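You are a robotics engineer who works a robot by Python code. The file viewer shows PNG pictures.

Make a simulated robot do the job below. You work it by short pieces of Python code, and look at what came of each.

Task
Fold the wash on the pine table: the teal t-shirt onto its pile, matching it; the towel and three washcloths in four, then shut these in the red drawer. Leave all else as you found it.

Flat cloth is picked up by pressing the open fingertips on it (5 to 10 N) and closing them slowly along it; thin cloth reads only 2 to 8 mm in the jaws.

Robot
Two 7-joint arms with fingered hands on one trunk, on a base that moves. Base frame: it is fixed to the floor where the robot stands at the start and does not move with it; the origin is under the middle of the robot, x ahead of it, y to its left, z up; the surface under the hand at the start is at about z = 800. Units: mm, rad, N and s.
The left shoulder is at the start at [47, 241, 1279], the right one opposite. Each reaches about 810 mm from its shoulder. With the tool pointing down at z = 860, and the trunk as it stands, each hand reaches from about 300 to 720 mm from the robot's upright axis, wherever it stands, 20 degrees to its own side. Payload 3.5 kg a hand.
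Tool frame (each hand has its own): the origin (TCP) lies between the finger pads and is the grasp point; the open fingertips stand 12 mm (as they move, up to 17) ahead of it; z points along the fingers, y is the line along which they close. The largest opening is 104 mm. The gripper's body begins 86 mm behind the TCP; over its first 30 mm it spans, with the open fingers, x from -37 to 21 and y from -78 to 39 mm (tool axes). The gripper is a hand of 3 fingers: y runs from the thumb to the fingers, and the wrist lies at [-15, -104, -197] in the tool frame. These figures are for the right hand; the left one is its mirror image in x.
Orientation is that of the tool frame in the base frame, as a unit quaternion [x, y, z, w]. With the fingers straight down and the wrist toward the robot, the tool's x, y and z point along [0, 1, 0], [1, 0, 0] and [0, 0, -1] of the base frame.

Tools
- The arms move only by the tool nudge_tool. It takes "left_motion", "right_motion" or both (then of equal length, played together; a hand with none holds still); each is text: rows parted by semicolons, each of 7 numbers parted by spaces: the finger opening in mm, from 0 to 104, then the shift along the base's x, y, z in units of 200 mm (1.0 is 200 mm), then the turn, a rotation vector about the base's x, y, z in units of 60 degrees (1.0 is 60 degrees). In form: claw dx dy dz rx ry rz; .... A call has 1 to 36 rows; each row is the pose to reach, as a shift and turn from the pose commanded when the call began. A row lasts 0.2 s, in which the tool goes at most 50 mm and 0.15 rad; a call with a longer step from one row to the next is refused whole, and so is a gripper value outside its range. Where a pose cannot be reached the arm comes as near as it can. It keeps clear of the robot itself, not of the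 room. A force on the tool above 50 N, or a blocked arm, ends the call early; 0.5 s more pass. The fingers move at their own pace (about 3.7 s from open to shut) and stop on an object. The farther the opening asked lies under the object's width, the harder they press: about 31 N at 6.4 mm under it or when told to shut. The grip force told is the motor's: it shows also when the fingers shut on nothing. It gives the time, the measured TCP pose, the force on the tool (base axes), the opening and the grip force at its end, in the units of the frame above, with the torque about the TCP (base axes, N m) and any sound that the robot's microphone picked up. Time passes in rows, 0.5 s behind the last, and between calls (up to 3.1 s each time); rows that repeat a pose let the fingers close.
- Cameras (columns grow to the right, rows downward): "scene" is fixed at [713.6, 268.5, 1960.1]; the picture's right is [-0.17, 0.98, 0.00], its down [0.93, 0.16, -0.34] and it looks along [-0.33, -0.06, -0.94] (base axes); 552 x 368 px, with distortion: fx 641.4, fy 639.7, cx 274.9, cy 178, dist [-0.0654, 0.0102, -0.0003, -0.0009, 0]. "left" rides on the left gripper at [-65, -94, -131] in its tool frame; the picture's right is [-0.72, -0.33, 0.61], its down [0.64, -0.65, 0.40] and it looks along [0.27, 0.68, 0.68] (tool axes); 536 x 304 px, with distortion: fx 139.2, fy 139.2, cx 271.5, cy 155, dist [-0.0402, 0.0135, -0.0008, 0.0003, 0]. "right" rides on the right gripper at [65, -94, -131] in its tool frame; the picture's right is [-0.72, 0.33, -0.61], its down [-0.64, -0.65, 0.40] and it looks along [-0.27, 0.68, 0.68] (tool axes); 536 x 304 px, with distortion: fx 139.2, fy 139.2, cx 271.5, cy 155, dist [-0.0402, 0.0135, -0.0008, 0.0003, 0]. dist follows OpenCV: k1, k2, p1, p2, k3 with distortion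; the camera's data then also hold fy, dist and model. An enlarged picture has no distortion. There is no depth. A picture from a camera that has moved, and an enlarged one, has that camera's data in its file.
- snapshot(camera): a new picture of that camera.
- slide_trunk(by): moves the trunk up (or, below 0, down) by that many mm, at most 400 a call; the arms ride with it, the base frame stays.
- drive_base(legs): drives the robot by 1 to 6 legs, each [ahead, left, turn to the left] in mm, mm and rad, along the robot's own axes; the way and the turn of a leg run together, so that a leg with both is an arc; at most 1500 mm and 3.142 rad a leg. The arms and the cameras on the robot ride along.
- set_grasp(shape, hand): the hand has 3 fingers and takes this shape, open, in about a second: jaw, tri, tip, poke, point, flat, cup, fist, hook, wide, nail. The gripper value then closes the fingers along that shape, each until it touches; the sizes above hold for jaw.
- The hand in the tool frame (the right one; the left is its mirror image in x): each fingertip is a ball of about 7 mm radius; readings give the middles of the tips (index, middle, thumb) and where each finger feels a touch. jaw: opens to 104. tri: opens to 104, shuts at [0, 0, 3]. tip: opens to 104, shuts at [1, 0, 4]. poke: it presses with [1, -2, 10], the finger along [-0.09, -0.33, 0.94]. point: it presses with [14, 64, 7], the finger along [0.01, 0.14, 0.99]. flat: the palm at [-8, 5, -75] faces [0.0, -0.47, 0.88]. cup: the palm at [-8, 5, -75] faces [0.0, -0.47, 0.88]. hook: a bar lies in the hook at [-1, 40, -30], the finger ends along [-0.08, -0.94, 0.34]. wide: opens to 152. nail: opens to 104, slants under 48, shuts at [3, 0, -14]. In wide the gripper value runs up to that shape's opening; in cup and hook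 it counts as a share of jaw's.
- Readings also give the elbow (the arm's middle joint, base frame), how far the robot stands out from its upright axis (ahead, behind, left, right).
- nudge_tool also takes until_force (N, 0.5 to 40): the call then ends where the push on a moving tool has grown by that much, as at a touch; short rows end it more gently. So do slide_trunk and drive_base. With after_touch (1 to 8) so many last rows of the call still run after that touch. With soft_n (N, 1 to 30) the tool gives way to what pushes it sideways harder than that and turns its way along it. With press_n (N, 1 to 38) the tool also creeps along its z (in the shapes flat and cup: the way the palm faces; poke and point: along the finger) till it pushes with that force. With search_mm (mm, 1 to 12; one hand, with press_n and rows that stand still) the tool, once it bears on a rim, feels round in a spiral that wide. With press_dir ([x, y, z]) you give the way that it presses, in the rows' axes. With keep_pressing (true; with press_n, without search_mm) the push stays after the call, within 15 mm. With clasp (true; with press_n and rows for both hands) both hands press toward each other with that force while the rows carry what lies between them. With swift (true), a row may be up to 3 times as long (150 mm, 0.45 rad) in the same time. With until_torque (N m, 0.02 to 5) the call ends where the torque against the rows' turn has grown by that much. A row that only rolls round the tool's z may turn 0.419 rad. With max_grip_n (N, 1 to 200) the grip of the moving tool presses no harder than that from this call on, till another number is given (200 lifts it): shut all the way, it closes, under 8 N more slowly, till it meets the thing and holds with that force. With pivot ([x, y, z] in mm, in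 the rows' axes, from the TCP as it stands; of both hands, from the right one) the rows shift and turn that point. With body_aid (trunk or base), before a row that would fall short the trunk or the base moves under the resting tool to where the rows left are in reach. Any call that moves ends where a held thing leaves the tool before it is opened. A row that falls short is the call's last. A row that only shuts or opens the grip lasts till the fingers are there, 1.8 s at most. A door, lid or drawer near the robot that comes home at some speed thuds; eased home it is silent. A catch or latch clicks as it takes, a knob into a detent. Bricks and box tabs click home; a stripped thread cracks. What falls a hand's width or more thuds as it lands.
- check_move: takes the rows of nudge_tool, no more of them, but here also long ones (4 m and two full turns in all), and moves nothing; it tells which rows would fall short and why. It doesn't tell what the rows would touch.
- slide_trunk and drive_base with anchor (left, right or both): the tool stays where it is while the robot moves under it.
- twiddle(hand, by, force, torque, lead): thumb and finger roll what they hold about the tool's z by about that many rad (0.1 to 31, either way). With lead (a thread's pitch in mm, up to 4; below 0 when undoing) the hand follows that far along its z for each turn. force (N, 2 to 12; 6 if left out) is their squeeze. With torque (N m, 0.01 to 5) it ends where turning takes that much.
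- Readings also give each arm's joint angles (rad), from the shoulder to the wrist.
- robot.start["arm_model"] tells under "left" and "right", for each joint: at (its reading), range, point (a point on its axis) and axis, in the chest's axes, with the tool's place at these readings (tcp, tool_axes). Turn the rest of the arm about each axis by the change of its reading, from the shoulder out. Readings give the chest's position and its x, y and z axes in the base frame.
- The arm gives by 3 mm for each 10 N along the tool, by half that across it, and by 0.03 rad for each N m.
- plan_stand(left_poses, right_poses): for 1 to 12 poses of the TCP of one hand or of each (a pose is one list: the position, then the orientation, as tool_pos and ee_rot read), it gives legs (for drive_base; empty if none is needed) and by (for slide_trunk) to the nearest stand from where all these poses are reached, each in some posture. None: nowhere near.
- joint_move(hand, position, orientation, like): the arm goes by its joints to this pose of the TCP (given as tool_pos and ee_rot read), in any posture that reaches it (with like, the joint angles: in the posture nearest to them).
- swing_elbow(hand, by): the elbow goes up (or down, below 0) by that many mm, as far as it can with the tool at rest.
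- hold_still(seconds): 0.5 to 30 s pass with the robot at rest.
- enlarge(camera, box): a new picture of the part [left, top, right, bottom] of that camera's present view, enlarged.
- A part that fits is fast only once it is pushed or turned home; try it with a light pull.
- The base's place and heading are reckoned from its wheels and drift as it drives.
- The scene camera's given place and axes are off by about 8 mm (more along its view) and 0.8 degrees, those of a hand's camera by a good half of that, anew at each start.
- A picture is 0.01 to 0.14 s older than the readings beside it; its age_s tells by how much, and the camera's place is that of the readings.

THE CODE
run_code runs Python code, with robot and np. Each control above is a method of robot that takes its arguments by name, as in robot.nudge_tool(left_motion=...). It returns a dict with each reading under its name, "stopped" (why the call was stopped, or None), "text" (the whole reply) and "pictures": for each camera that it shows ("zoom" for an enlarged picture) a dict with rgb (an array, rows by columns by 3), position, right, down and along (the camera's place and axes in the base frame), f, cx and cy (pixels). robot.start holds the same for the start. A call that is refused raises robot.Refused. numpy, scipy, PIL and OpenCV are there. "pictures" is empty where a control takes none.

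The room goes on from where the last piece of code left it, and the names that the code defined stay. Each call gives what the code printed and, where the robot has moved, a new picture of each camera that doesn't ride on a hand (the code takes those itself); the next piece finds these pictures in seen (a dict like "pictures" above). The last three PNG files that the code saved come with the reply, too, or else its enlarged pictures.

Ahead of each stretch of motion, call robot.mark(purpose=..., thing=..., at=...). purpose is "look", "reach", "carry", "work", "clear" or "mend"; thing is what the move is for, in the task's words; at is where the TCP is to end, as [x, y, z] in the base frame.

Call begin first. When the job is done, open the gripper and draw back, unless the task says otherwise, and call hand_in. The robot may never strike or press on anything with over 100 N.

Request:
begin()

```text
The code runs in /workdir/runs/start0.
time: 0.0
left_tool_pos: [306.0, 307.3, 913.7]
left_ee_rot: [0.706, 0.708, 0.0, 0.0]
left_contact_force: [0.0, 0.0, 0.0]
left_torque: [0.0, 0.0, 0.0]
left_finger_gap: 103.6
left_grip_force: 0.0
left_shape: jaw
left_fingertips: [[-5.8, 58.4, 3.2], [11.4, 58.9, 3.7], [0.0, -59.7, 2.5]]
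left_joint angles: [-0.468, 0.588, 0.148, 2.485, 0.367, -1.272, 0.393]
left_elbow: [-57.0, 411.0, 1051.0]
right_tool_pos: [566.5, -32.0, 987.7]
right_ee_rot: [0.707, 0.707, -0.001, 0.001]
right_contact_force: [0.0, 0.0, 0.0]
right_torque: [0.0, 0.0, 0.0]
right_finger_gap: 103.6
right_grip_force: 0.0
right_shape: jaw
right_fingertips: [[6.7, 57.9, 3.4], [-11.8, 58.4, 3.9], [0.0, -58.8, 1.8]]
right_joint angles: [1.199, 0.244, -1.253, 1.48, 0.534, -1.433, 1.129]
right_elbow: [321.0, -287.0, 1157.0]
trunk travel left (down, up): [-374.0, 380.0]
robot x, y, heading: [-3.3, -0.2, 0.002]
stands out: [640.0, 240.0, 480.0, 360.0]
chest position: [27.3, 0.0, 1280.1]
chest axes: [[0.9971, 0.0, -0.0758], [0.0, 1.0, 0.0], [0.0758, 0.0, 0.9971]]
at 0 s; pictures: scene
```

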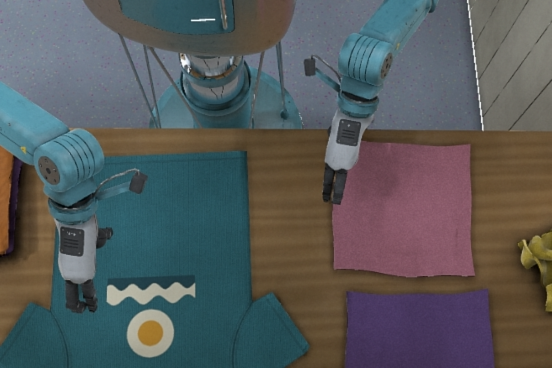

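```python
import numpy as np, cv2
from PIL import Image
print(robot.start.keys())
print(robot.start['text'])
for k,v in robot.start['pictures'].items():
    print(k,{a:b for a,b in v.items() if a!='rgb'})
print(robot.start['arm_model'])
P={}
for c in ['scene','left','right']:
    r=robot.snapshot(camera=c)
    p=r['pictures'][c]; P[c]=p
    print(c,{a:b for a,b in p.items() if a!='rgb'})
    im=Image.fromarray(p['rgb']); im=im.resize((im.width*2,im.height*2),Image.LANCZOS); im.save(f'{c}.png')
```

```text
dict_keys(['stopped', 'text', 'time', 'left_tool_pos', 'left_ee_rot', 'left_contact_force', 'left_torque', 'left_finger_gap', 'left_grip_force', 'left_shape', 'left_fingertips', 'left_joint angles', 'left_elbow', 'right_tool_pos', 'right_ee_rot', 'right_contact_force', 'right_torque', 'right_finger_gap', 'right_grip_force', 'right_shape', 'right_fingertips', 'right_joint angles', 'right_elbow', 'trunk travel left (down, up)', 'robot x, y, heading', 'stands out', 'chest position', 'chest axes', 'pictures', 'arm_model'])
time: 0.0
left_tool_pos: [306.0, 307.3, 913.7]
left_ee_rot: [0.706, 0.708, 0.0, 0.0]
left_contact_force: [0.0, 0.0, 0.0]
left_torque: [0.0, 0.0, 0.0]
left_finger_gap: 103.6
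left_grip_force: 0.0
left_shape: jaw
left_fingertips: [[-5.8, 58.4, 3.2], [11.4, 58.9, 3.7], [0.0, -59.7, 2.5]]
left_joint angles: [-0.468, 0.588, 0.148, 2.485, 0.367, -1.272, 0.393]
left_elbow: [-57.0, 411.0, 1051.0]
right_tool_pos: [566.5, -32.0, 987.7]
right_ee_rot: [0.707, 0.707, -0.001, 0.001]
right_contact_force: [0.0, 0.0, 0.0]
right_torque: [0.0, 0.0, 0.0]
right_finger_gap: 103.6
right_grip_force: 0.0
right_shape: jaw
right_fingertips: [[6.7, 57.9, 3.4], [-11.8, 58.4, 3.9], [0.0, -58.8, 1.8]]
right_joint angles: [1.199, 0.244, -1.253, 1.48, 0.534, -1.433, 1.129]
right_elbow: [321.0, -287.0, 1157.0]
trunk travel left (down, up): [-374.0, 380.0]
robot x, y, heading: [-3.3, -0.2, 0.002]
stands out: [640.0, 240.0, 480.0, 360.0]
chest position: [27.3, 0.0, 1280.1]
chest axes: [[0.9971, 0.0, -0.0758], [0.0, 1.0, 0.0], [0.0758, 0.0, 0.9971]]
scene {'position': array([ 713.6,  268.5, 1960.1]), 'right': array([-0.1731,  0.9849,  0.    ]), 'down': array([ 0.9272,  0.1629, -0.3373]), 'along': array([-0.3322, -0.0584, -0.9414]), 'f': 641.4, 'cx': 274.9, 'cy': 178.0, 'fy': 639.7, 'dist': array([-0.0654,  0.0102, -0.0003, -0.0009,  0.    ]), 'model': 'radial', 'age_s': 0.11}
right {'position': array([ 473.2,   33.4, 1118.6]), 'right': array([ 0.3257, -0.7185,  0.6145]), 'down': array([-0.6531, -0.6409, -0.4033]), 'along': array([ 0.6836, -0.27  , -0.678 ]), 'f': 139.2, 'cx': 271.5, 'cy': 155.0, 'fy': 139.2, 'dist': array([-0.0402,  0.0135, -0.0008,  0.0003,  0.    ]), 'model': 'radial', 'age_s': 0.023}
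left {'position': array([ 212.8,  243.2, 1044.9]), 'right': array([-0.3266, -0.7189, -0.6136]), 'down': array([-0.6526,  0.6411, -0.4038]), 'along': array([ 0.6837,  0.2686, -0.6786]), 'f': 139.2, 'cx': 271.5, 'cy': 155.0, 'fy': 139.2, 'dist': array([-0.0402,  0.0135, -0.0008,  0.0003,  0.    ]), 'model': 'radial', 'age_s': 0.044}
{'left': {'at': [-0.46705, 0.58783, 0.14888, 2.48605, 0.36617, -1.27217, 0.39218], 'range': [[-1.15192, 2.96706], [-0.40143, 2.56563], [-2.56563, 2.56563], [0.03491, 2.51327], [-2.86234, 2.86234], [-2.00713, 2.00713], [-3.00197, 3.00197]], 'point': [[20.0, 173.5, 0.0], [20.0, 240.5, 0.0], [-13.9, 290.7, -67.2], [-66.6, 411.3, -234.8], [24.3, 391.4, -224.0], [186.7, 322.4, -155.4], [223.0, 322.4, -196.7]], 'axis': [[0.0, -1.0, 0.0], [0.8929, 0.0, -0.4502], [0.3747, -0.5545, 0.7431], [-0.1145, -0.823, -0.5564], [-0.8579, 0.3643, -0.3623], [-0.2862, -0.9245, -0.2518], [-0.6602, -0.0002, 0.7511]], 'slides': [False, False, False, False, False, False, False], 'tcp': [305.7, 307.3, -344.2], 'tool_axes': [[-0.0009, 1.0, -0.0005], [0.9972, 0.0009, 0.0752], [0.0752, -0.0004, -0.9972]]}, 'right': {'at': [1.19974, 0.24382, -1.25262, 1.47952, 0.53355, -1.43379, 1.12853], 'range': [[-1.15192, 2.96706], [-0.40143, 2.56563], [-2.56563, 2.56563], [0.03491, 2.51327], [-2.86234, 2.86234], [-2.00713, 2.00713], [-3.00197, 3.00197]], 'point': [[20.0, -173.5, 0.0], [20.0, -240.5, 0.0], [101.8, -262.4, -31.8], [302.2, -286.8, -100.2], [363.5, -216.3, -95.1], [440.8, -46.7, -61.9], [477.1, -46.8, -103.2]], 'axis': [[0.0, -1.0, 0.0], [-0.3626, 0.0, -0.9319], [0.9044, -0.2413, -0.3519], [0.2741, -0.3036, 0.9125], [0.4082, 0.8959, 0.1754], [0.6789, -0.4264, 0.5978], [0.6604, -0.0014, -0.751]], 'slides': [False, False, False, False, False, False, False], 'tcp': [559.8, -32.0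, -250.8], 'tool_axes': [[-0.0005, 1.0, -0.0022], [0.9971, 0.0006, 0.0754], [0.0754, -0.0022, -0.9971]]}}
scene {'position': array([ 713.6,  268.5, 1960.1]), 'right': array([-0.1731,  0.9849,  0.    ]), 'down': array([ 0.9272,  0.1629, -0.3373]), 'along': array([-0.3322, -0.0584, -0.9414]), 'f': 641.4, 'cx': 274.9, 'cy': 178.0, 'fy': 639.7, 'dist': array([-0.0654,  0.0102, -0.0003, -0.0009,  0.    ]), 'model': 'radial', 'age_s': 0.11}
left {'position': array([ 212.8,  243.2, 1044.9]), 'right': array([-0.3266, -0.7189, -0.6136]), 'down': array([-0.6526,  0.6411, -0.4038]), 'along': array([ 0.6837,  0.2686, -0.6786]), 'f': 139.2, 'cx': 271.5, 'cy': 155.0, 'fy': 139.2, 'dist': array([-0.0402,  0.0135, -0.0008,  0.0003,  0.    ]), 'model': 'radial', 'age_s': 0.044}
right {'position': array([ 473.2,   33.4, 1118.6]), 'right': array([ 0.3257, -0.7185,  0.6145]), 'down': array([-0.6531, -0.6409, -0.4033]), 'along': array([ 0.6836, -0.27  , -0.678 ]), 'f': 139.2, 'cx': 271.5, 'cy': 155.0, 'fy': 139.2, 'dist': array([-0.0402,  0.0135, -0.0008,  0.0003,  0.    ]), 'model': 'radial', 'age_s': 0.023}
at 0 s; pictures: scene.png, left.png, right.png
```

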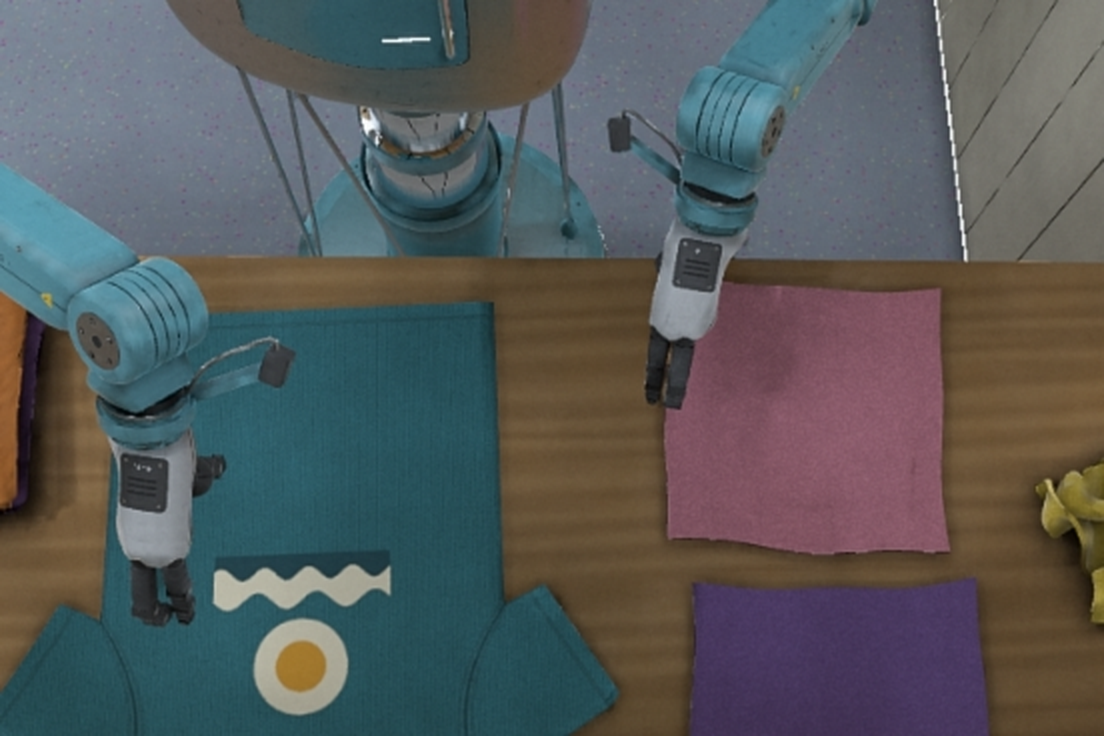

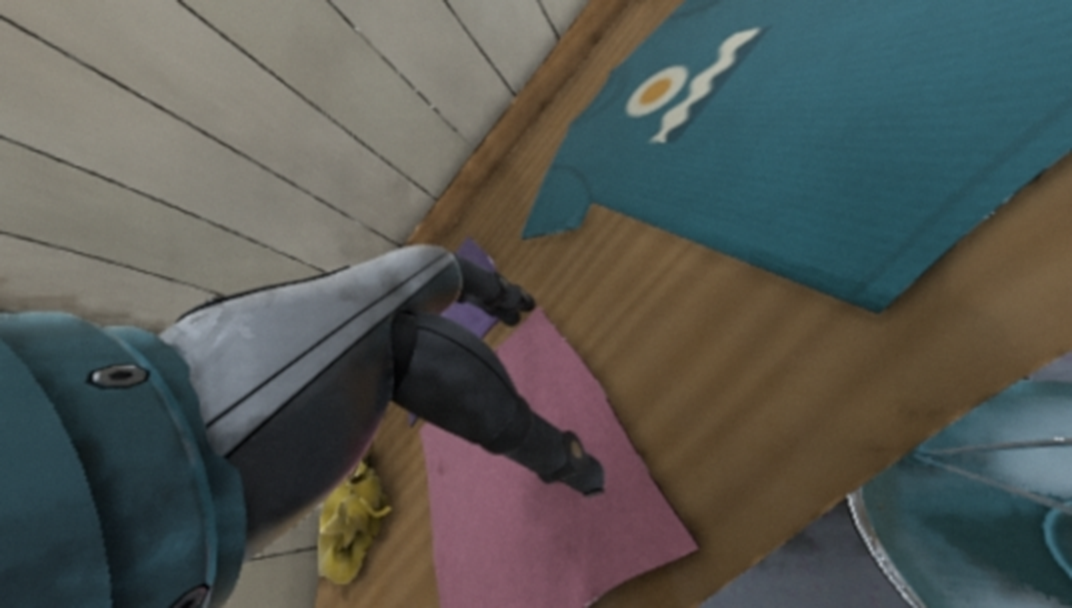

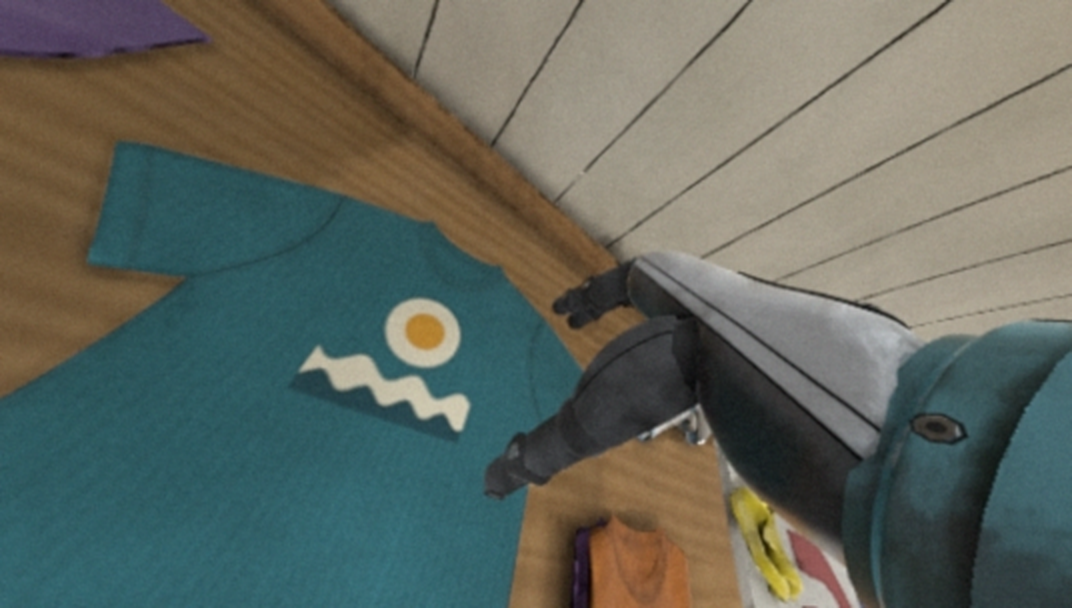

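```python
def K_of(p):
    return np.array([[p['f'],0,p['cx']],[0,p.get('fy',p['f']),p['cy']],[0,0,1.]]), np.array(p.get('dist',np.zeros(5)),float)
def Rc(p): return np.stack([p['right'],p['down'],p['along']])
def proj(p,X):
    X=np.asarray(X,float); c=(X-p['position'])@Rc(p).T
    K,d=K_of(p); z=c[...,2]; x=c[...,0]/z; y=c[...,1]/z; r2=x*x+y*y
    k=1+d[0]*r2+d[1]*r2**2+d[4]*r2**3
    xd=x*k+2*d[2]*x*y+d[3]*(r2+2*x*x); yd=y*k+d[2]*(r2+2*y*y)+2*d[3]*x*y
    u=K[0,0]*xd+K[0,2]; v=K[1,1]*yd+K[1,2]
    return np.stack([np.where(z>1,u,-1e4),np.where(z>1,v,-1e4)],-1)
def ray(p,u,v):
    K,d=K_of(p)
    q=cv2.undistortPointsIter(np.array([[[u,v]]],float),K,d,None,None,(cv2.TERM_CRITERIA_COUNT|cv2.TERM_CRITERIA_EPS,100,1e-9))[0,0]
    r=np.array([q[0],q[1],1])@Rc(p); return r/np.linalg.norm(r)
def unproj(p,u,v,z=800):
    r=ray(p,u,v); t=(z-p['position'][2])/r[2]; return p['position']+t*r
TH=np.radians(10.0)
def T2B(a,b,z=800):
    a=np.asarray(a,float);b=np.asarray(b,float)
    return np.stack([a*np.cos(TH)-b*np.sin(TH),a*np.sin(TH)+b*np.cos(TH),z+0*a],-1)
def B2T(X):
    X=np.asarray(X,float)
    return np.stack([X[...,0]*np.cos(TH)+X[...,1]*np.sin(TH),-X[...,0]*np.sin(TH)+X[...,1]*np.cos(TH),X[...,2]],-1)
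def ortho(p,ar,br,s=1.0,z=800,name=None,grid=100):
    # view from robot: up = +a, left = +b
    a=np.arange(ar[1],ar[0],-1/s); b=np.arange(br[1],br[0],-1/s)
    B,A=np.meshgrid(b,a); uv=proj(p,T2B(A,B,z)).astype(np.float32)
    im=cv2.remap(p['rgb'],uv[...,0],uv[...,1],cv2.INTER_CUBIC)
    if grid:
        ov=im.copy()
        for g in np.arange(np.ceil(ar[0]/grid)*grid,ar[1],grid):
            y=int(round((ar[1]-g)*s)); cv2.line(ov,(0,y),(im.shape[1],y),(255,255,255),1)
        for g in np.arange(np.ceil(br[0]/grid)*grid,br[1],grid):
            x=int(round((br[1]-g)*s)); cv2.line(ov,(x,0),(x,im.shape[0]),(255,255,255),1)
        im=cv2.addWeighted(im,0.72,ov,0.28,0)
        for g in np.arange(np.ceil(ar[0]/grid)*grid,ar[1],grid):
            y=int(round((ar[1]-g)*s)); cv2.putText(im,str(int(g)),(2,y-2),cv2.FONT_HERSHEY_SIMPLEX,0.4,(255,255,0),1)
        for g in np.arange(np.ceil(br[0]/grid)*grid,br[1],grid):
            x=int(round((br[1]-g)*s)); cv2.putText(im,str(int(g)),(x+2,12),cv2.FONT_HERSHEY_SIMPLEX,0.4,(255,255,0),1)
    if name: Image.fromarray(im).save(name)
    return im
ortho(P['scene'],(100,1100),(-900,1100),0.7,name='o_scene.png')
ortho(P['left'],(100,1100),(-900,1300),0.7,name='o_left.png')
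ortho(P['right'],(100,1100),(-1300,900),0.7,name='o_right.png');
```

```text
at 0 s; pictures: o_scene.png, o_left.png, o_right.png
```

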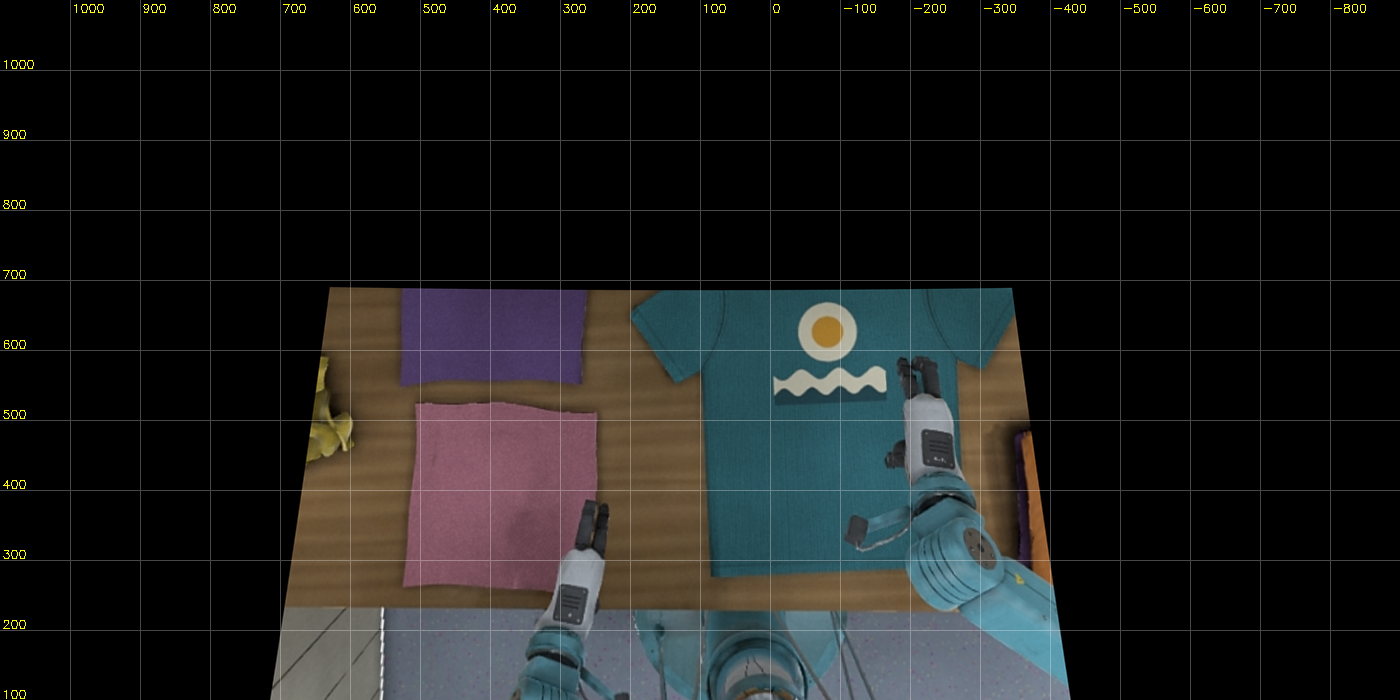

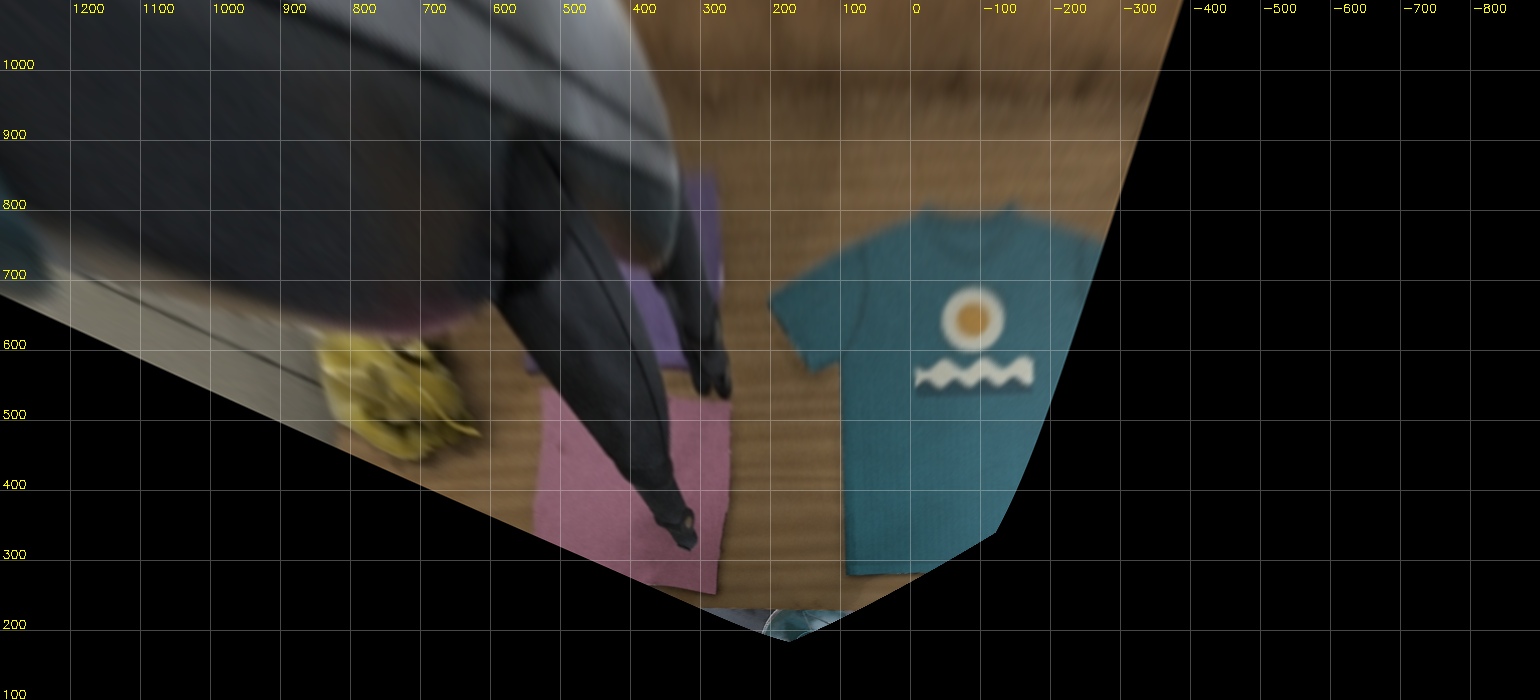

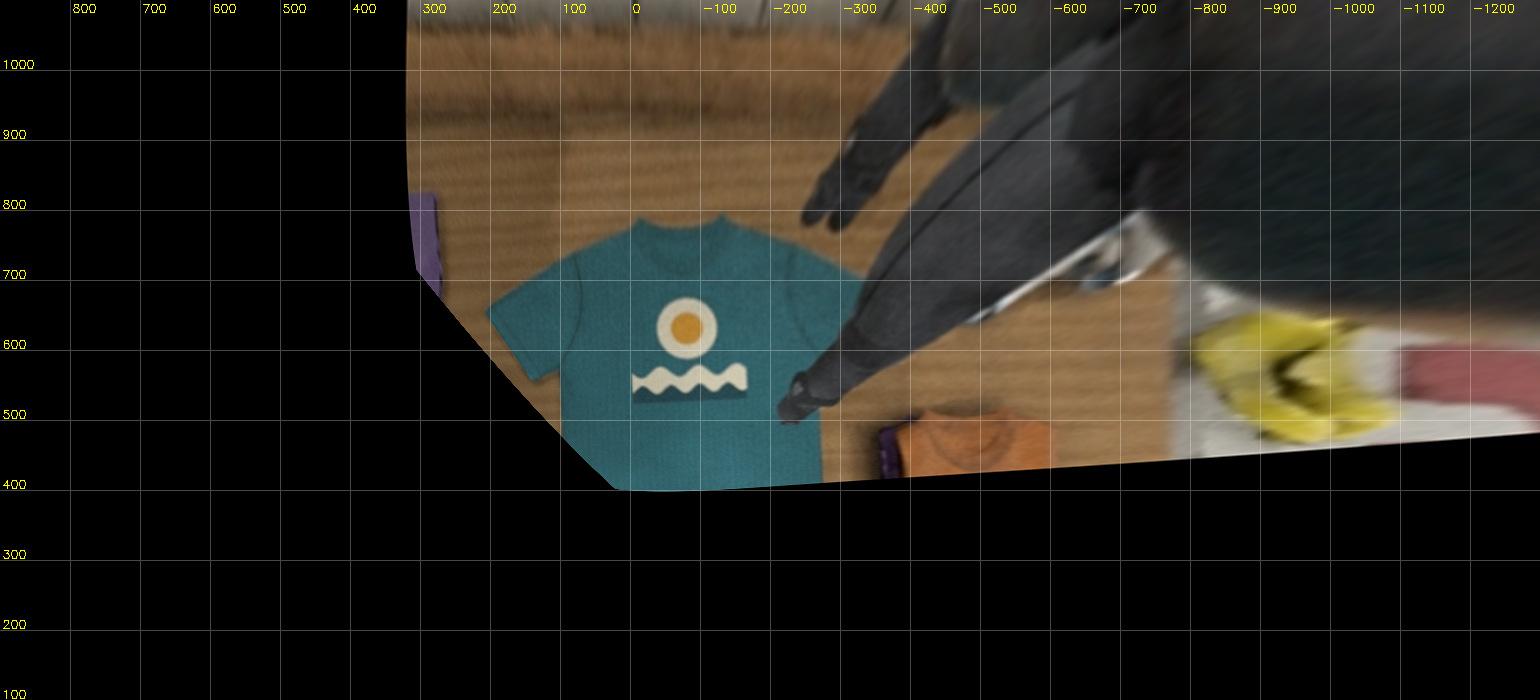

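```python
def zoom(cam,box,name):
    r=robot.enlarge(camera=cam,box=box); p=r['pictures']['zoom']; Image.fromarray(p['rgb']).save(name); return p
Z1=zoom('right',[270,190,450,304],'z1.png'); print(Z1['rgb'].shape,{a:b for a,b in Z1.items() if a!='rgb'})
Z2=zoom('left',[120,190,260,304],'z2.png')
Z3=zoom('scene',[0,120,120,280],'z3.png')
```

```text
(306, 536, 3) {'position': array([ 473.2,   33.4, 1118.6]), 'right': array([ 0.3257, -0.7185,  0.6145]), 'down': array([-0.6531, -0.6409, -0.4033]), 'along': array([ 0.6836, -0.27  , -0.678 ]), 'f': 358.8, 'cx': 33.3, 'cy': -90.5, 'age_s': 0.023}
at 0 s; pictures: z1.png, z2.png, z3.png
```

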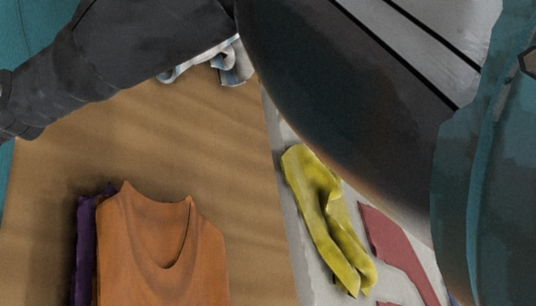

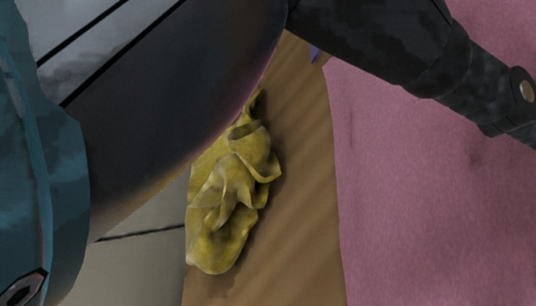

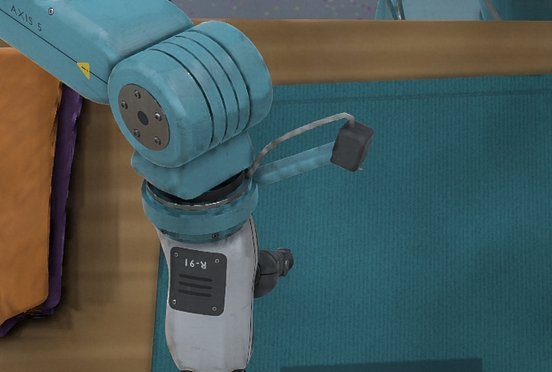

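```python
from scipy.spatial.transform import Rotation as Rot, Slerp
S=dict(robot.start)
R0=Rot.from_matrix(np.array([[0,1,0],[1,0,0],[0,0,-1.]]).T)
def ori(yaw=0,tiltx=0,tilty=0):
    # yaw in deg from the table's normal; tiltx/tilty: turns about tool x / y (deg)
    return Rot.from_euler('z',TH+np.radians(yaw))*R0*Rot.from_euler('y',np.radians(tilty))*Rot.from_euler('x',np.radians(tiltx))
def pose(h): return np.array(S[h+'_tool_pos'],float), Rot.from_quat(S[h+'_ee_rot'])
def tb(a,b,z): return T2B(a,b,z)
def upd(r):
    for k,v in r.items():
        if k not in('pictures',): S[k]=v
    return r
def show(r=None):
    r=r or S
    print('t',r.get('time'),'stopped',r.get('stopped'),'base',r.get('robot x, y, heading'),'trunk',r.get('trunk travel left (down, up)'))
    for h in('left','right'):
        if h+'_tool_pos' in r:
            print(' ',h,'T',np.round(B2T(r[h+'_tool_pos']),1),'F',r[h+'_contact_force'],'gap',r[h+'_finger_gap'],'grip',r[h+'_grip_force'],'elb',np.round(B2T(r[h+'_elbow'])),'q',r[h+'_joint angles'])
def rows_txt(h,traj,p0=None,r0=None):
    if p0 is None: p0,r0=pose(h)
    out=[]
    for g,p,R in traj:
        d=(np.asarray(p)-p0)/200; w=(R*r0.inv()).as_rotvec()/np.radians(60)
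        out.append('%.1f %.4f %.4f %.4f %.4f %.4f %.4f'%(g,*d,*w))
    return '; '.join(out)
def chk(h,p,R):
    r=robot.check_move(**{h+'_motion':rows_txt(h,[(80,p,R)])}); return r['text']
for a,b,z,yaw in [(420,-480,1100,-60),(420,-480,1100,-80),(750,-200,800,0),(750,-200,800,-90),(750,-200,800,90),(290,-240,800,0),(290,-240,800,90)]:
    print((a,b,z,yaw),chk('right',tb(a,b,z),ori(yaw)))
r=robot.plan_stand(left_poses=[list(tb(750,40,800))+list(ori(0).as_quat())],right_poses=[list(tb(750,-200,800))+list(ori(0).as_quat())]); print(r)
```

```text
(420, -480, 1100, -60) every row is in reach
right fingertips at the last pose, as now bent (base frame): [[539.0, -440.0, 1097.0], [527.0, -452.0, 1096.0], [459.0, -355.0, 1098.0]]
(420, -480, 1100, -80) every row is in reach
right fingertips at the last pose, as now bent (base frame): [[523.0, -452.0, 1097.0], [507.0, -459.0, 1096.0], [477.0, -344.0, 1098.0]]
(750, -200, 800, 0) right hand would fall short: row 1 (row 1: the arm is stretched; short by 134.0 mm and 0.07 rad; the last pose is in reach with the trunk moved by -300.0 mm; with body_aid the robot looks for a place from which the rows are in reach)
right fingertips at the last pose, as now bent (base frame): [[829.0, -51.0, 797.0], [833.0, -67.0, 796.0], [715.0, -77.0, 798.0]]
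(750, -200, 800, -90) right hand would fall short: row 1 (row 1: the arm is stretched; short by 169.0 mm and 0.838 rad; no clear posture reaches the last pose from here; it does with the base 141.0 mm ahead and 141.0 to the left and the trunk moved by -150.0; with body_aid the robot looks for a place from which the rows are in reach)
right fingertips at the last pose, as now bent (base frame): [[789.0, -123.0, 797.0], [773.0, -127.0, 796.0], [763.0, -9.0, 798.0]]
(750, -200, 800, 90) right hand would fall short: row 1 (row 1: the arm is stretched; short by 158.0 mm and 0.977 rad; no clear posture reaches the last pose from here; it does with the base 200.0 mm ahead and 0.0 to the left and the trunk moved by -150.0; with body_aid the robot looks for a place from which the rows are in reach)
right fingertips at the last pose, as now bent (base frame): [[757.0, -11.0, 797.0], [774.0, -7.0, 796.0], [784.0, -125.0, 798.0]]
(290, -240, 800, 0) every row is in reach
right fingertips at the last pose, as now bent (base frame): [[383.0, -170.0, 797.0], [387.0, -187.0, 796.0], [269.0, -196.0, 798.0]]
(290, -240, 800, 90) every row is in reach
right fingertips at the last pose, as now bent (base frame): [[311.0, -130.0, 797.0], [328.0, -126.0, 796.0], [338.0, -244.0, 798.0]]
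{'stopped': None, 'text': 'legs: [[150.0, 75.0, 0.0]]\nby: -100.0', 'legs': [[150.0, 75.0, 0.0]], 'by': -100.0, 'pictures': {}}
at 0 s; pictures: scene
```

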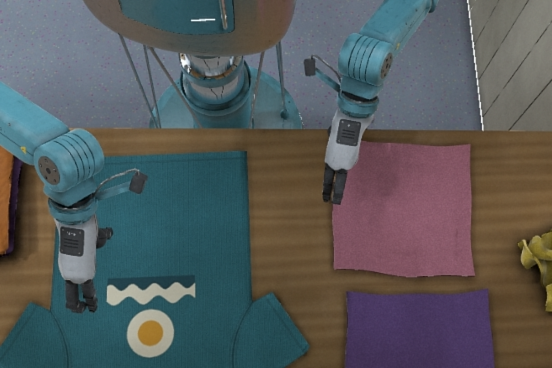

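```python
def smooth_traj(start,wps,vmax=42,wmax=0.13,ease=True,n=None,blend=0.0):
    # start/wps: (gap,pos,Rot). Returns rows along the polyline (corners rounded), eased at both ends
    pts=[start]+list(wps)
    cost=[max(np.linalg.norm(np.asarray(pts[i+1][1])-pts[i][1])/vmax,(pts[i+1][2]*pts[i][2].inv()).magnitude()/wmax,1e-3) for i in range(len(wps))]
    return cost
def dense(pts,keys,ts):
    Pp=np.array([p[1] for p in pts],float); G=np.array([p[0] for p in pts],float)
    sl=Slerp(keys,Rot.concatenate([p[2] for p in pts]))
    ts=np.clip(ts,keys[0],keys[-1])
    return np.interp(ts,keys,G),np.stack([np.interp(ts,keys,Pp[:,i]) for i in range(3)],1),sl(ts)
def plan(wp,vmax=42,wmax=0.125,rnd=0.8,ease=True):
    # wp: {hand:[(gap,pos,Rot),...]} same number of waypoints for each hand; played together
    pts={h:[(GAP[h],)+cmd(h)]+list(w) for h,w in wp.items()}
    m=len(next(iter(wp.values())))
    cost=np.max([smooth_traj(p[0],p[1:],vmax,wmax) for p in pts.values()],0)
    keys=np.concatenate([[0],np.cumsum(cost)]); L=keys[-1]
    n=int(np.ceil(L+(1.0 if ease and L>1.5 else 0)))
    if ease and L>1.5:
        v=np.ones(n); v[0]=0.55; v[-1]=0.45
    else: v=np.ones(n)
    ts=np.cumsum(v)/v.sum()*L
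    out={}
    for h,p in pts.items():
        G,Pp,Rr=dense(p,keys,ts)
        if rnd>0 and m>1:
            w=np.minimum(rnd,np.minimum(ts,L-ts))
            Pp=np.mean([dense(p,keys,ts+k*w)[1] for k in np.linspace(-1,1,9)],0)
        out[h]=[(G[i],Pp[i],Rr[i]) for i in range(n)]
    return out
GAP={'left':104.,'right':104.}
CMD={}
def cmd(h):
    p,R=pose(h)
    return p,R
def run(tr,check=True,quiet=False,**kw):
    n=len(next(iter(tr.values()))); r=None
    for i in range(0,n,36):
        args={h+'_motion':rows_txt(h,t[i:i+36]) for h,t in tr.items()}
        if check:
            c=robot.check_move(**args)['text']
            if 'fall short' in c: print(c); raise RuntimeError('reach')
        r=upd(robot.nudge_tool(**args,**kw))
        for h,t in tr.items(): GAP[h]=float(t[i:i+36][-1][0])
        if r['stopped']: break
    if not quiet: show(r)
    if 'sound' in r['text']: print([l for l in r['text'].split('\n') if 'sound' in l])
    return r
def snap(c,name=None,k=2):
    p=robot.snapshot(camera=c)['pictures'][c]
    if name:
        im=Image.fromarray(p['rgb']); im.resize((im.width*k,im.height*k),Image.LANCZOS).save(name)
    return p
tgt=tb(350,-520,1080)
robot.mark(purpose='look',thing='t-shirt pile and red drawer',at=list(tgt))
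r=run(plan({'right':[(104,tgt,ori(-70))]}))
print(r['text']); print(r['pictures'].keys())
PR1=snap('right','r.png'); PS1=snap('scene')
ortho(PR1,(100,1100),(-1500,300),0.7,name='o_right.png');
```

```text
t 2.9 stopped None base [-3.3, -0.2, 0.002] trunk [-374.0, 380.0]
  left T [354.8 249.6 913.7] F [0.2, -0.1, 0.1] gap 103.6 grip 0.1 elb [  15.  415. 1051.] q [-0.468, 0.588, 0.148, 2.485, 0.367, -1.272, 0.393]
  right T [ 349.8 -519.9 1079.8] F [0.3, 1.2, 0.7] gap 103.6 grip 0.0 elb [  49. -542. 1233.] q [1.011, 1.293, -0.843, 2.063, 0.827, -1.813, 1.606]
time: 2.9
left_tool_pos: [306.1, 307.4, 913.7]
left_ee_rot: [0.706, 0.708, 0.0, 0.0]
left_contact_force: [0.2, -0.1, 0.1]
left_torque: [0.01, 0.05, 0.01]
left_finger_gap: 103.6
left_grip_force: 0.1
left_shape: jaw
left_fingertips: [[-5.8, 58.4, 3.2], [11.4, 58.9, 3.7], [0.0, -59.7, 2.5]]
left_joint angles: [-0.468, 0.588, 0.148, 2.485, 0.367, -1.272, 0.393]
left_elbow: [-57.0, 411.0, 1051.0]
right_tool_pos: [434.8, -451.3, 1079.8]
right_ee_rot: [0.966, 0.26, -0.002, -0.003]
right_contact_force: [0.3, 1.2, 0.7]
right_torque: [-0.12, 0.08, -0.1]
right_finger_gap: 103.6
right_grip_force: 0.0
right_shape: jaw
right_fingertips: [[6.7, 57.9, 3.4], [-11.8, 58.4, 3.9], [0.0, -58.8, 1.8]]
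right_joint angles: [1.011, 1.293, -0.843, 2.063, 0.827, -1.813, 1.606]
right_elbow: [142.0, -525.0, 1233.0]
right joints allow a turn about the tool's z of: [1.571, -4.189]
trunk travel left (down, up): [-374.0, 380.0]
robot x, y, heading: [-3.3, -0.2, 0.002]
stands out: [480.0, 240.0, 480.0, 600.0]
chest position: [27.4, 0.1, 1280.1]
chest axes: [[0.9971, 0.0, -0.0759], [0.0, 1.0, -0.0001], [0.0759, 0.0001, 0.9971]]
dict_keys([])
at 3 s; pictures: scene, r.png, o_right.png
```

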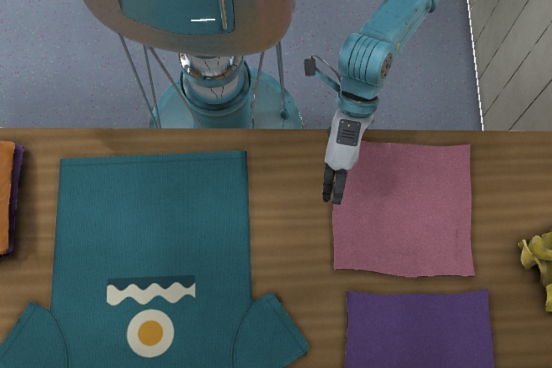

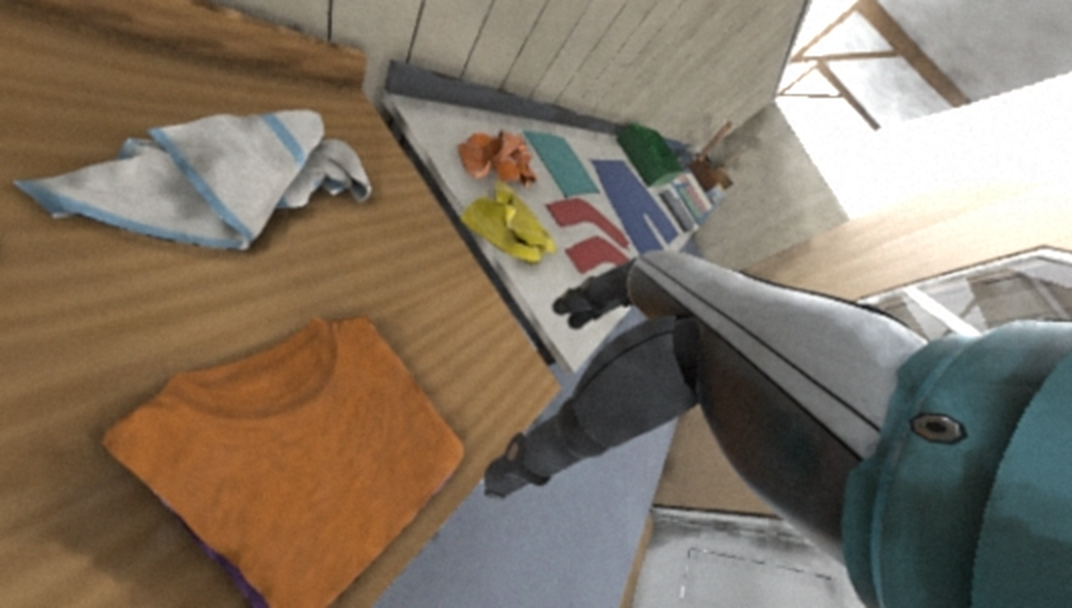

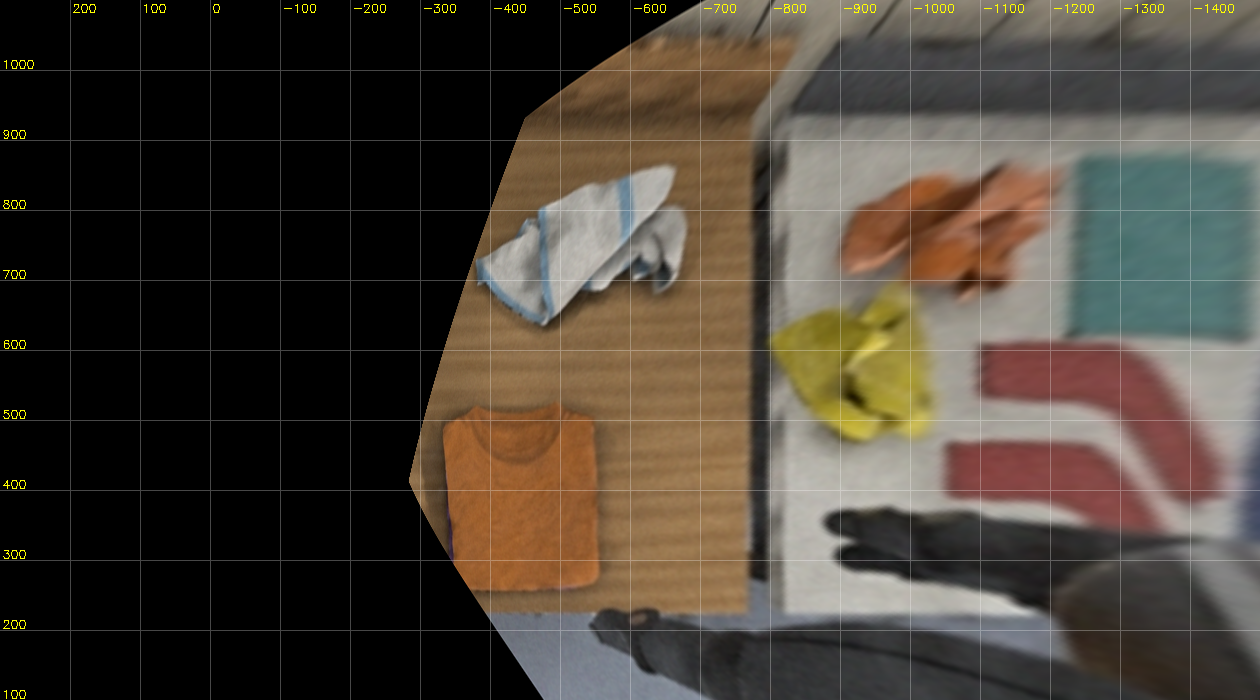

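```python
Za=zoom('right',[30,140,260,304],'z1.png')
Zb=zoom('right',[0,30,210,150],'z2.png')
Zc=zoom('right',[280,40,400,140],'z3.png')
```

```text
at 3 s; pictures: z1.png, z2.png, z3.png
```

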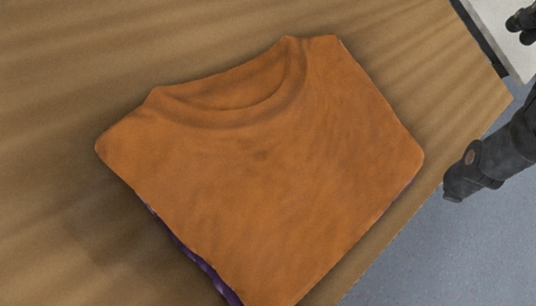

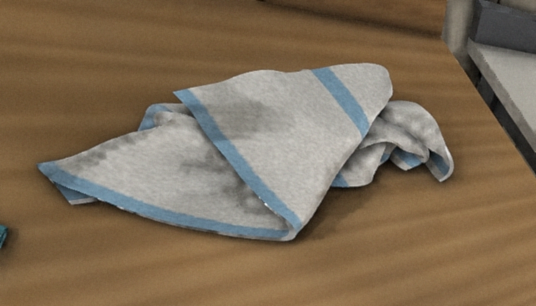

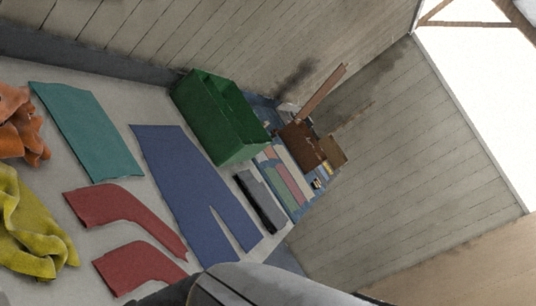

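```python
for x in range(680,940,20):
    t=chk('left',np.array([x,241,812.]),R0).split('\n')[0]; print(x,t[:260])
for z in (1000,1050,1100,1150): print(z,B2T(unproj(PS1,230,55,z)))
ortho(PS1,(200,720),(-400,260),1.8,name='o_scene.png',grid=50)
ortho(P['right'],(380,880),(-400,260),1.8,name='o_right.png',grid=50)
ortho(Za,(200,560),(-620,-260),2.5,z=830,name='o_pile.png',grid=50);
```

```text
680 left hand would fall short: row 1 (row 1: the arm is stretched; short by 11.0 mm and 0.0 rad; the last pose is in reach with the trunk moved by -100.0 mm; with body_aid the robot looks for a place from which the rows are in reach)
700 left hand would fall short: row 1 (row 1: the arm is stretched; short by 29.0 mm and 0.0 rad; the last pose is in reach with the trunk moved by -150.0 mm; with body_aid the robot looks for a place from which the rows are in reach)
720 left hand would fall short: row 1 (row 1: the arm is stretched; short by 48.0 mm and 0.0 rad; the last pose is in reach with the trunk moved by -150.0 mm; with body_aid the robot looks for a place from which the rows are in reach)
740 left hand would fall short: row 1 (row 1: the arm is stretched; short by 67.0 mm and 0.0 rad; the last pose is in reach with the trunk moved by -200.0 mm; with body_aid the robot looks for a place from which the rows are in reach)
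760 left hand would fall short: row 1 (row 1: the arm is stretched; short by 86.0 mm and 0.0 rad; the last pose is in reach with the trunk moved by -250.0 mm; with body_aid the robot looks for a place from which the rows are in reach)
780 left hand would fall short: row 1 (row 1: the arm is stretched; short by 105.0 mm and 0.0 rad; the last pose is in reach with the trunk moved by -300.0 mm; with body_aid the robot looks for a place from which the rows are in reach)
800 left hand would fall short: row 1 (row 1: the arm is stretched; short by 124.0 mm and 0.0 rad; the last pose is in reach with the trunk moved by -350.0 mm; with body_aid the robot looks for a place from which the rows are in reach)
820 left hand would fall short: row 1 (row 1: the arm is stretched; short by 143.0 mm and 0.0 rad; the last pose is in reach with the trunk moved by -300.0 mm; with body_aid the robot looks for a place from which the rows are in reach)
840 left hand would fall short: row 1 (row 1: the arm is stretched; short by 162.0 mm and 0.0 rad; the last pose is in reach with the trunk moved by -300.0 mm; with body_aid the robot looks for a place from which the rows are in reach)
860 left hand would fall short: row 1 (row 1: the arm is stretched; short by 181.0 mm and 0.0 rad; no clear posture reaches the last pose from here; it does with the base 100.0 mm ahead and 0.0 to the left and the trunk moved by -300.0; with body_aid the robot loo
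880 left hand would fall short: row 1 (row 1: the arm is stretched; short by 202.0 mm and 0.0 rad; no clear posture reaches the last pose from here; it does with the base 100.0 mm ahead and 0.0 to the left and the trunk moved by -300.0; with body_aid the robot loo
900 left hand would fall short: row 1 (row 1: the arm is stretched; short by 220.0 mm and 0.0 rad; no clear posture reaches the last pose from here; it does with the base 200.0 mm ahead and 0.0 to the left and the trunk moved by -150.0; with body_aid the robot loo
920 left hand would fall short: row 1 (row 1: the arm is stretched; short by 239.0 mm and 0.0 rad; no clear posture reaches the last pose from here; it does with the base 200.0 mm ahead and 0.0 to the left and the trunk moved by -150.0; with body_aid the robot loo
1000 [ 181.0451143   63.9785189 1000.       ]
1050 [ 210.64298088   67.96388622 1050.        ]
1100 [ 240.24084745   71.94925353 1100.        ]
1150 [ 269.83871402   75.93462085 1150.        ]
at 3 s; pictures: scene, o_scene.png, o_right.png, o_pile.png
```

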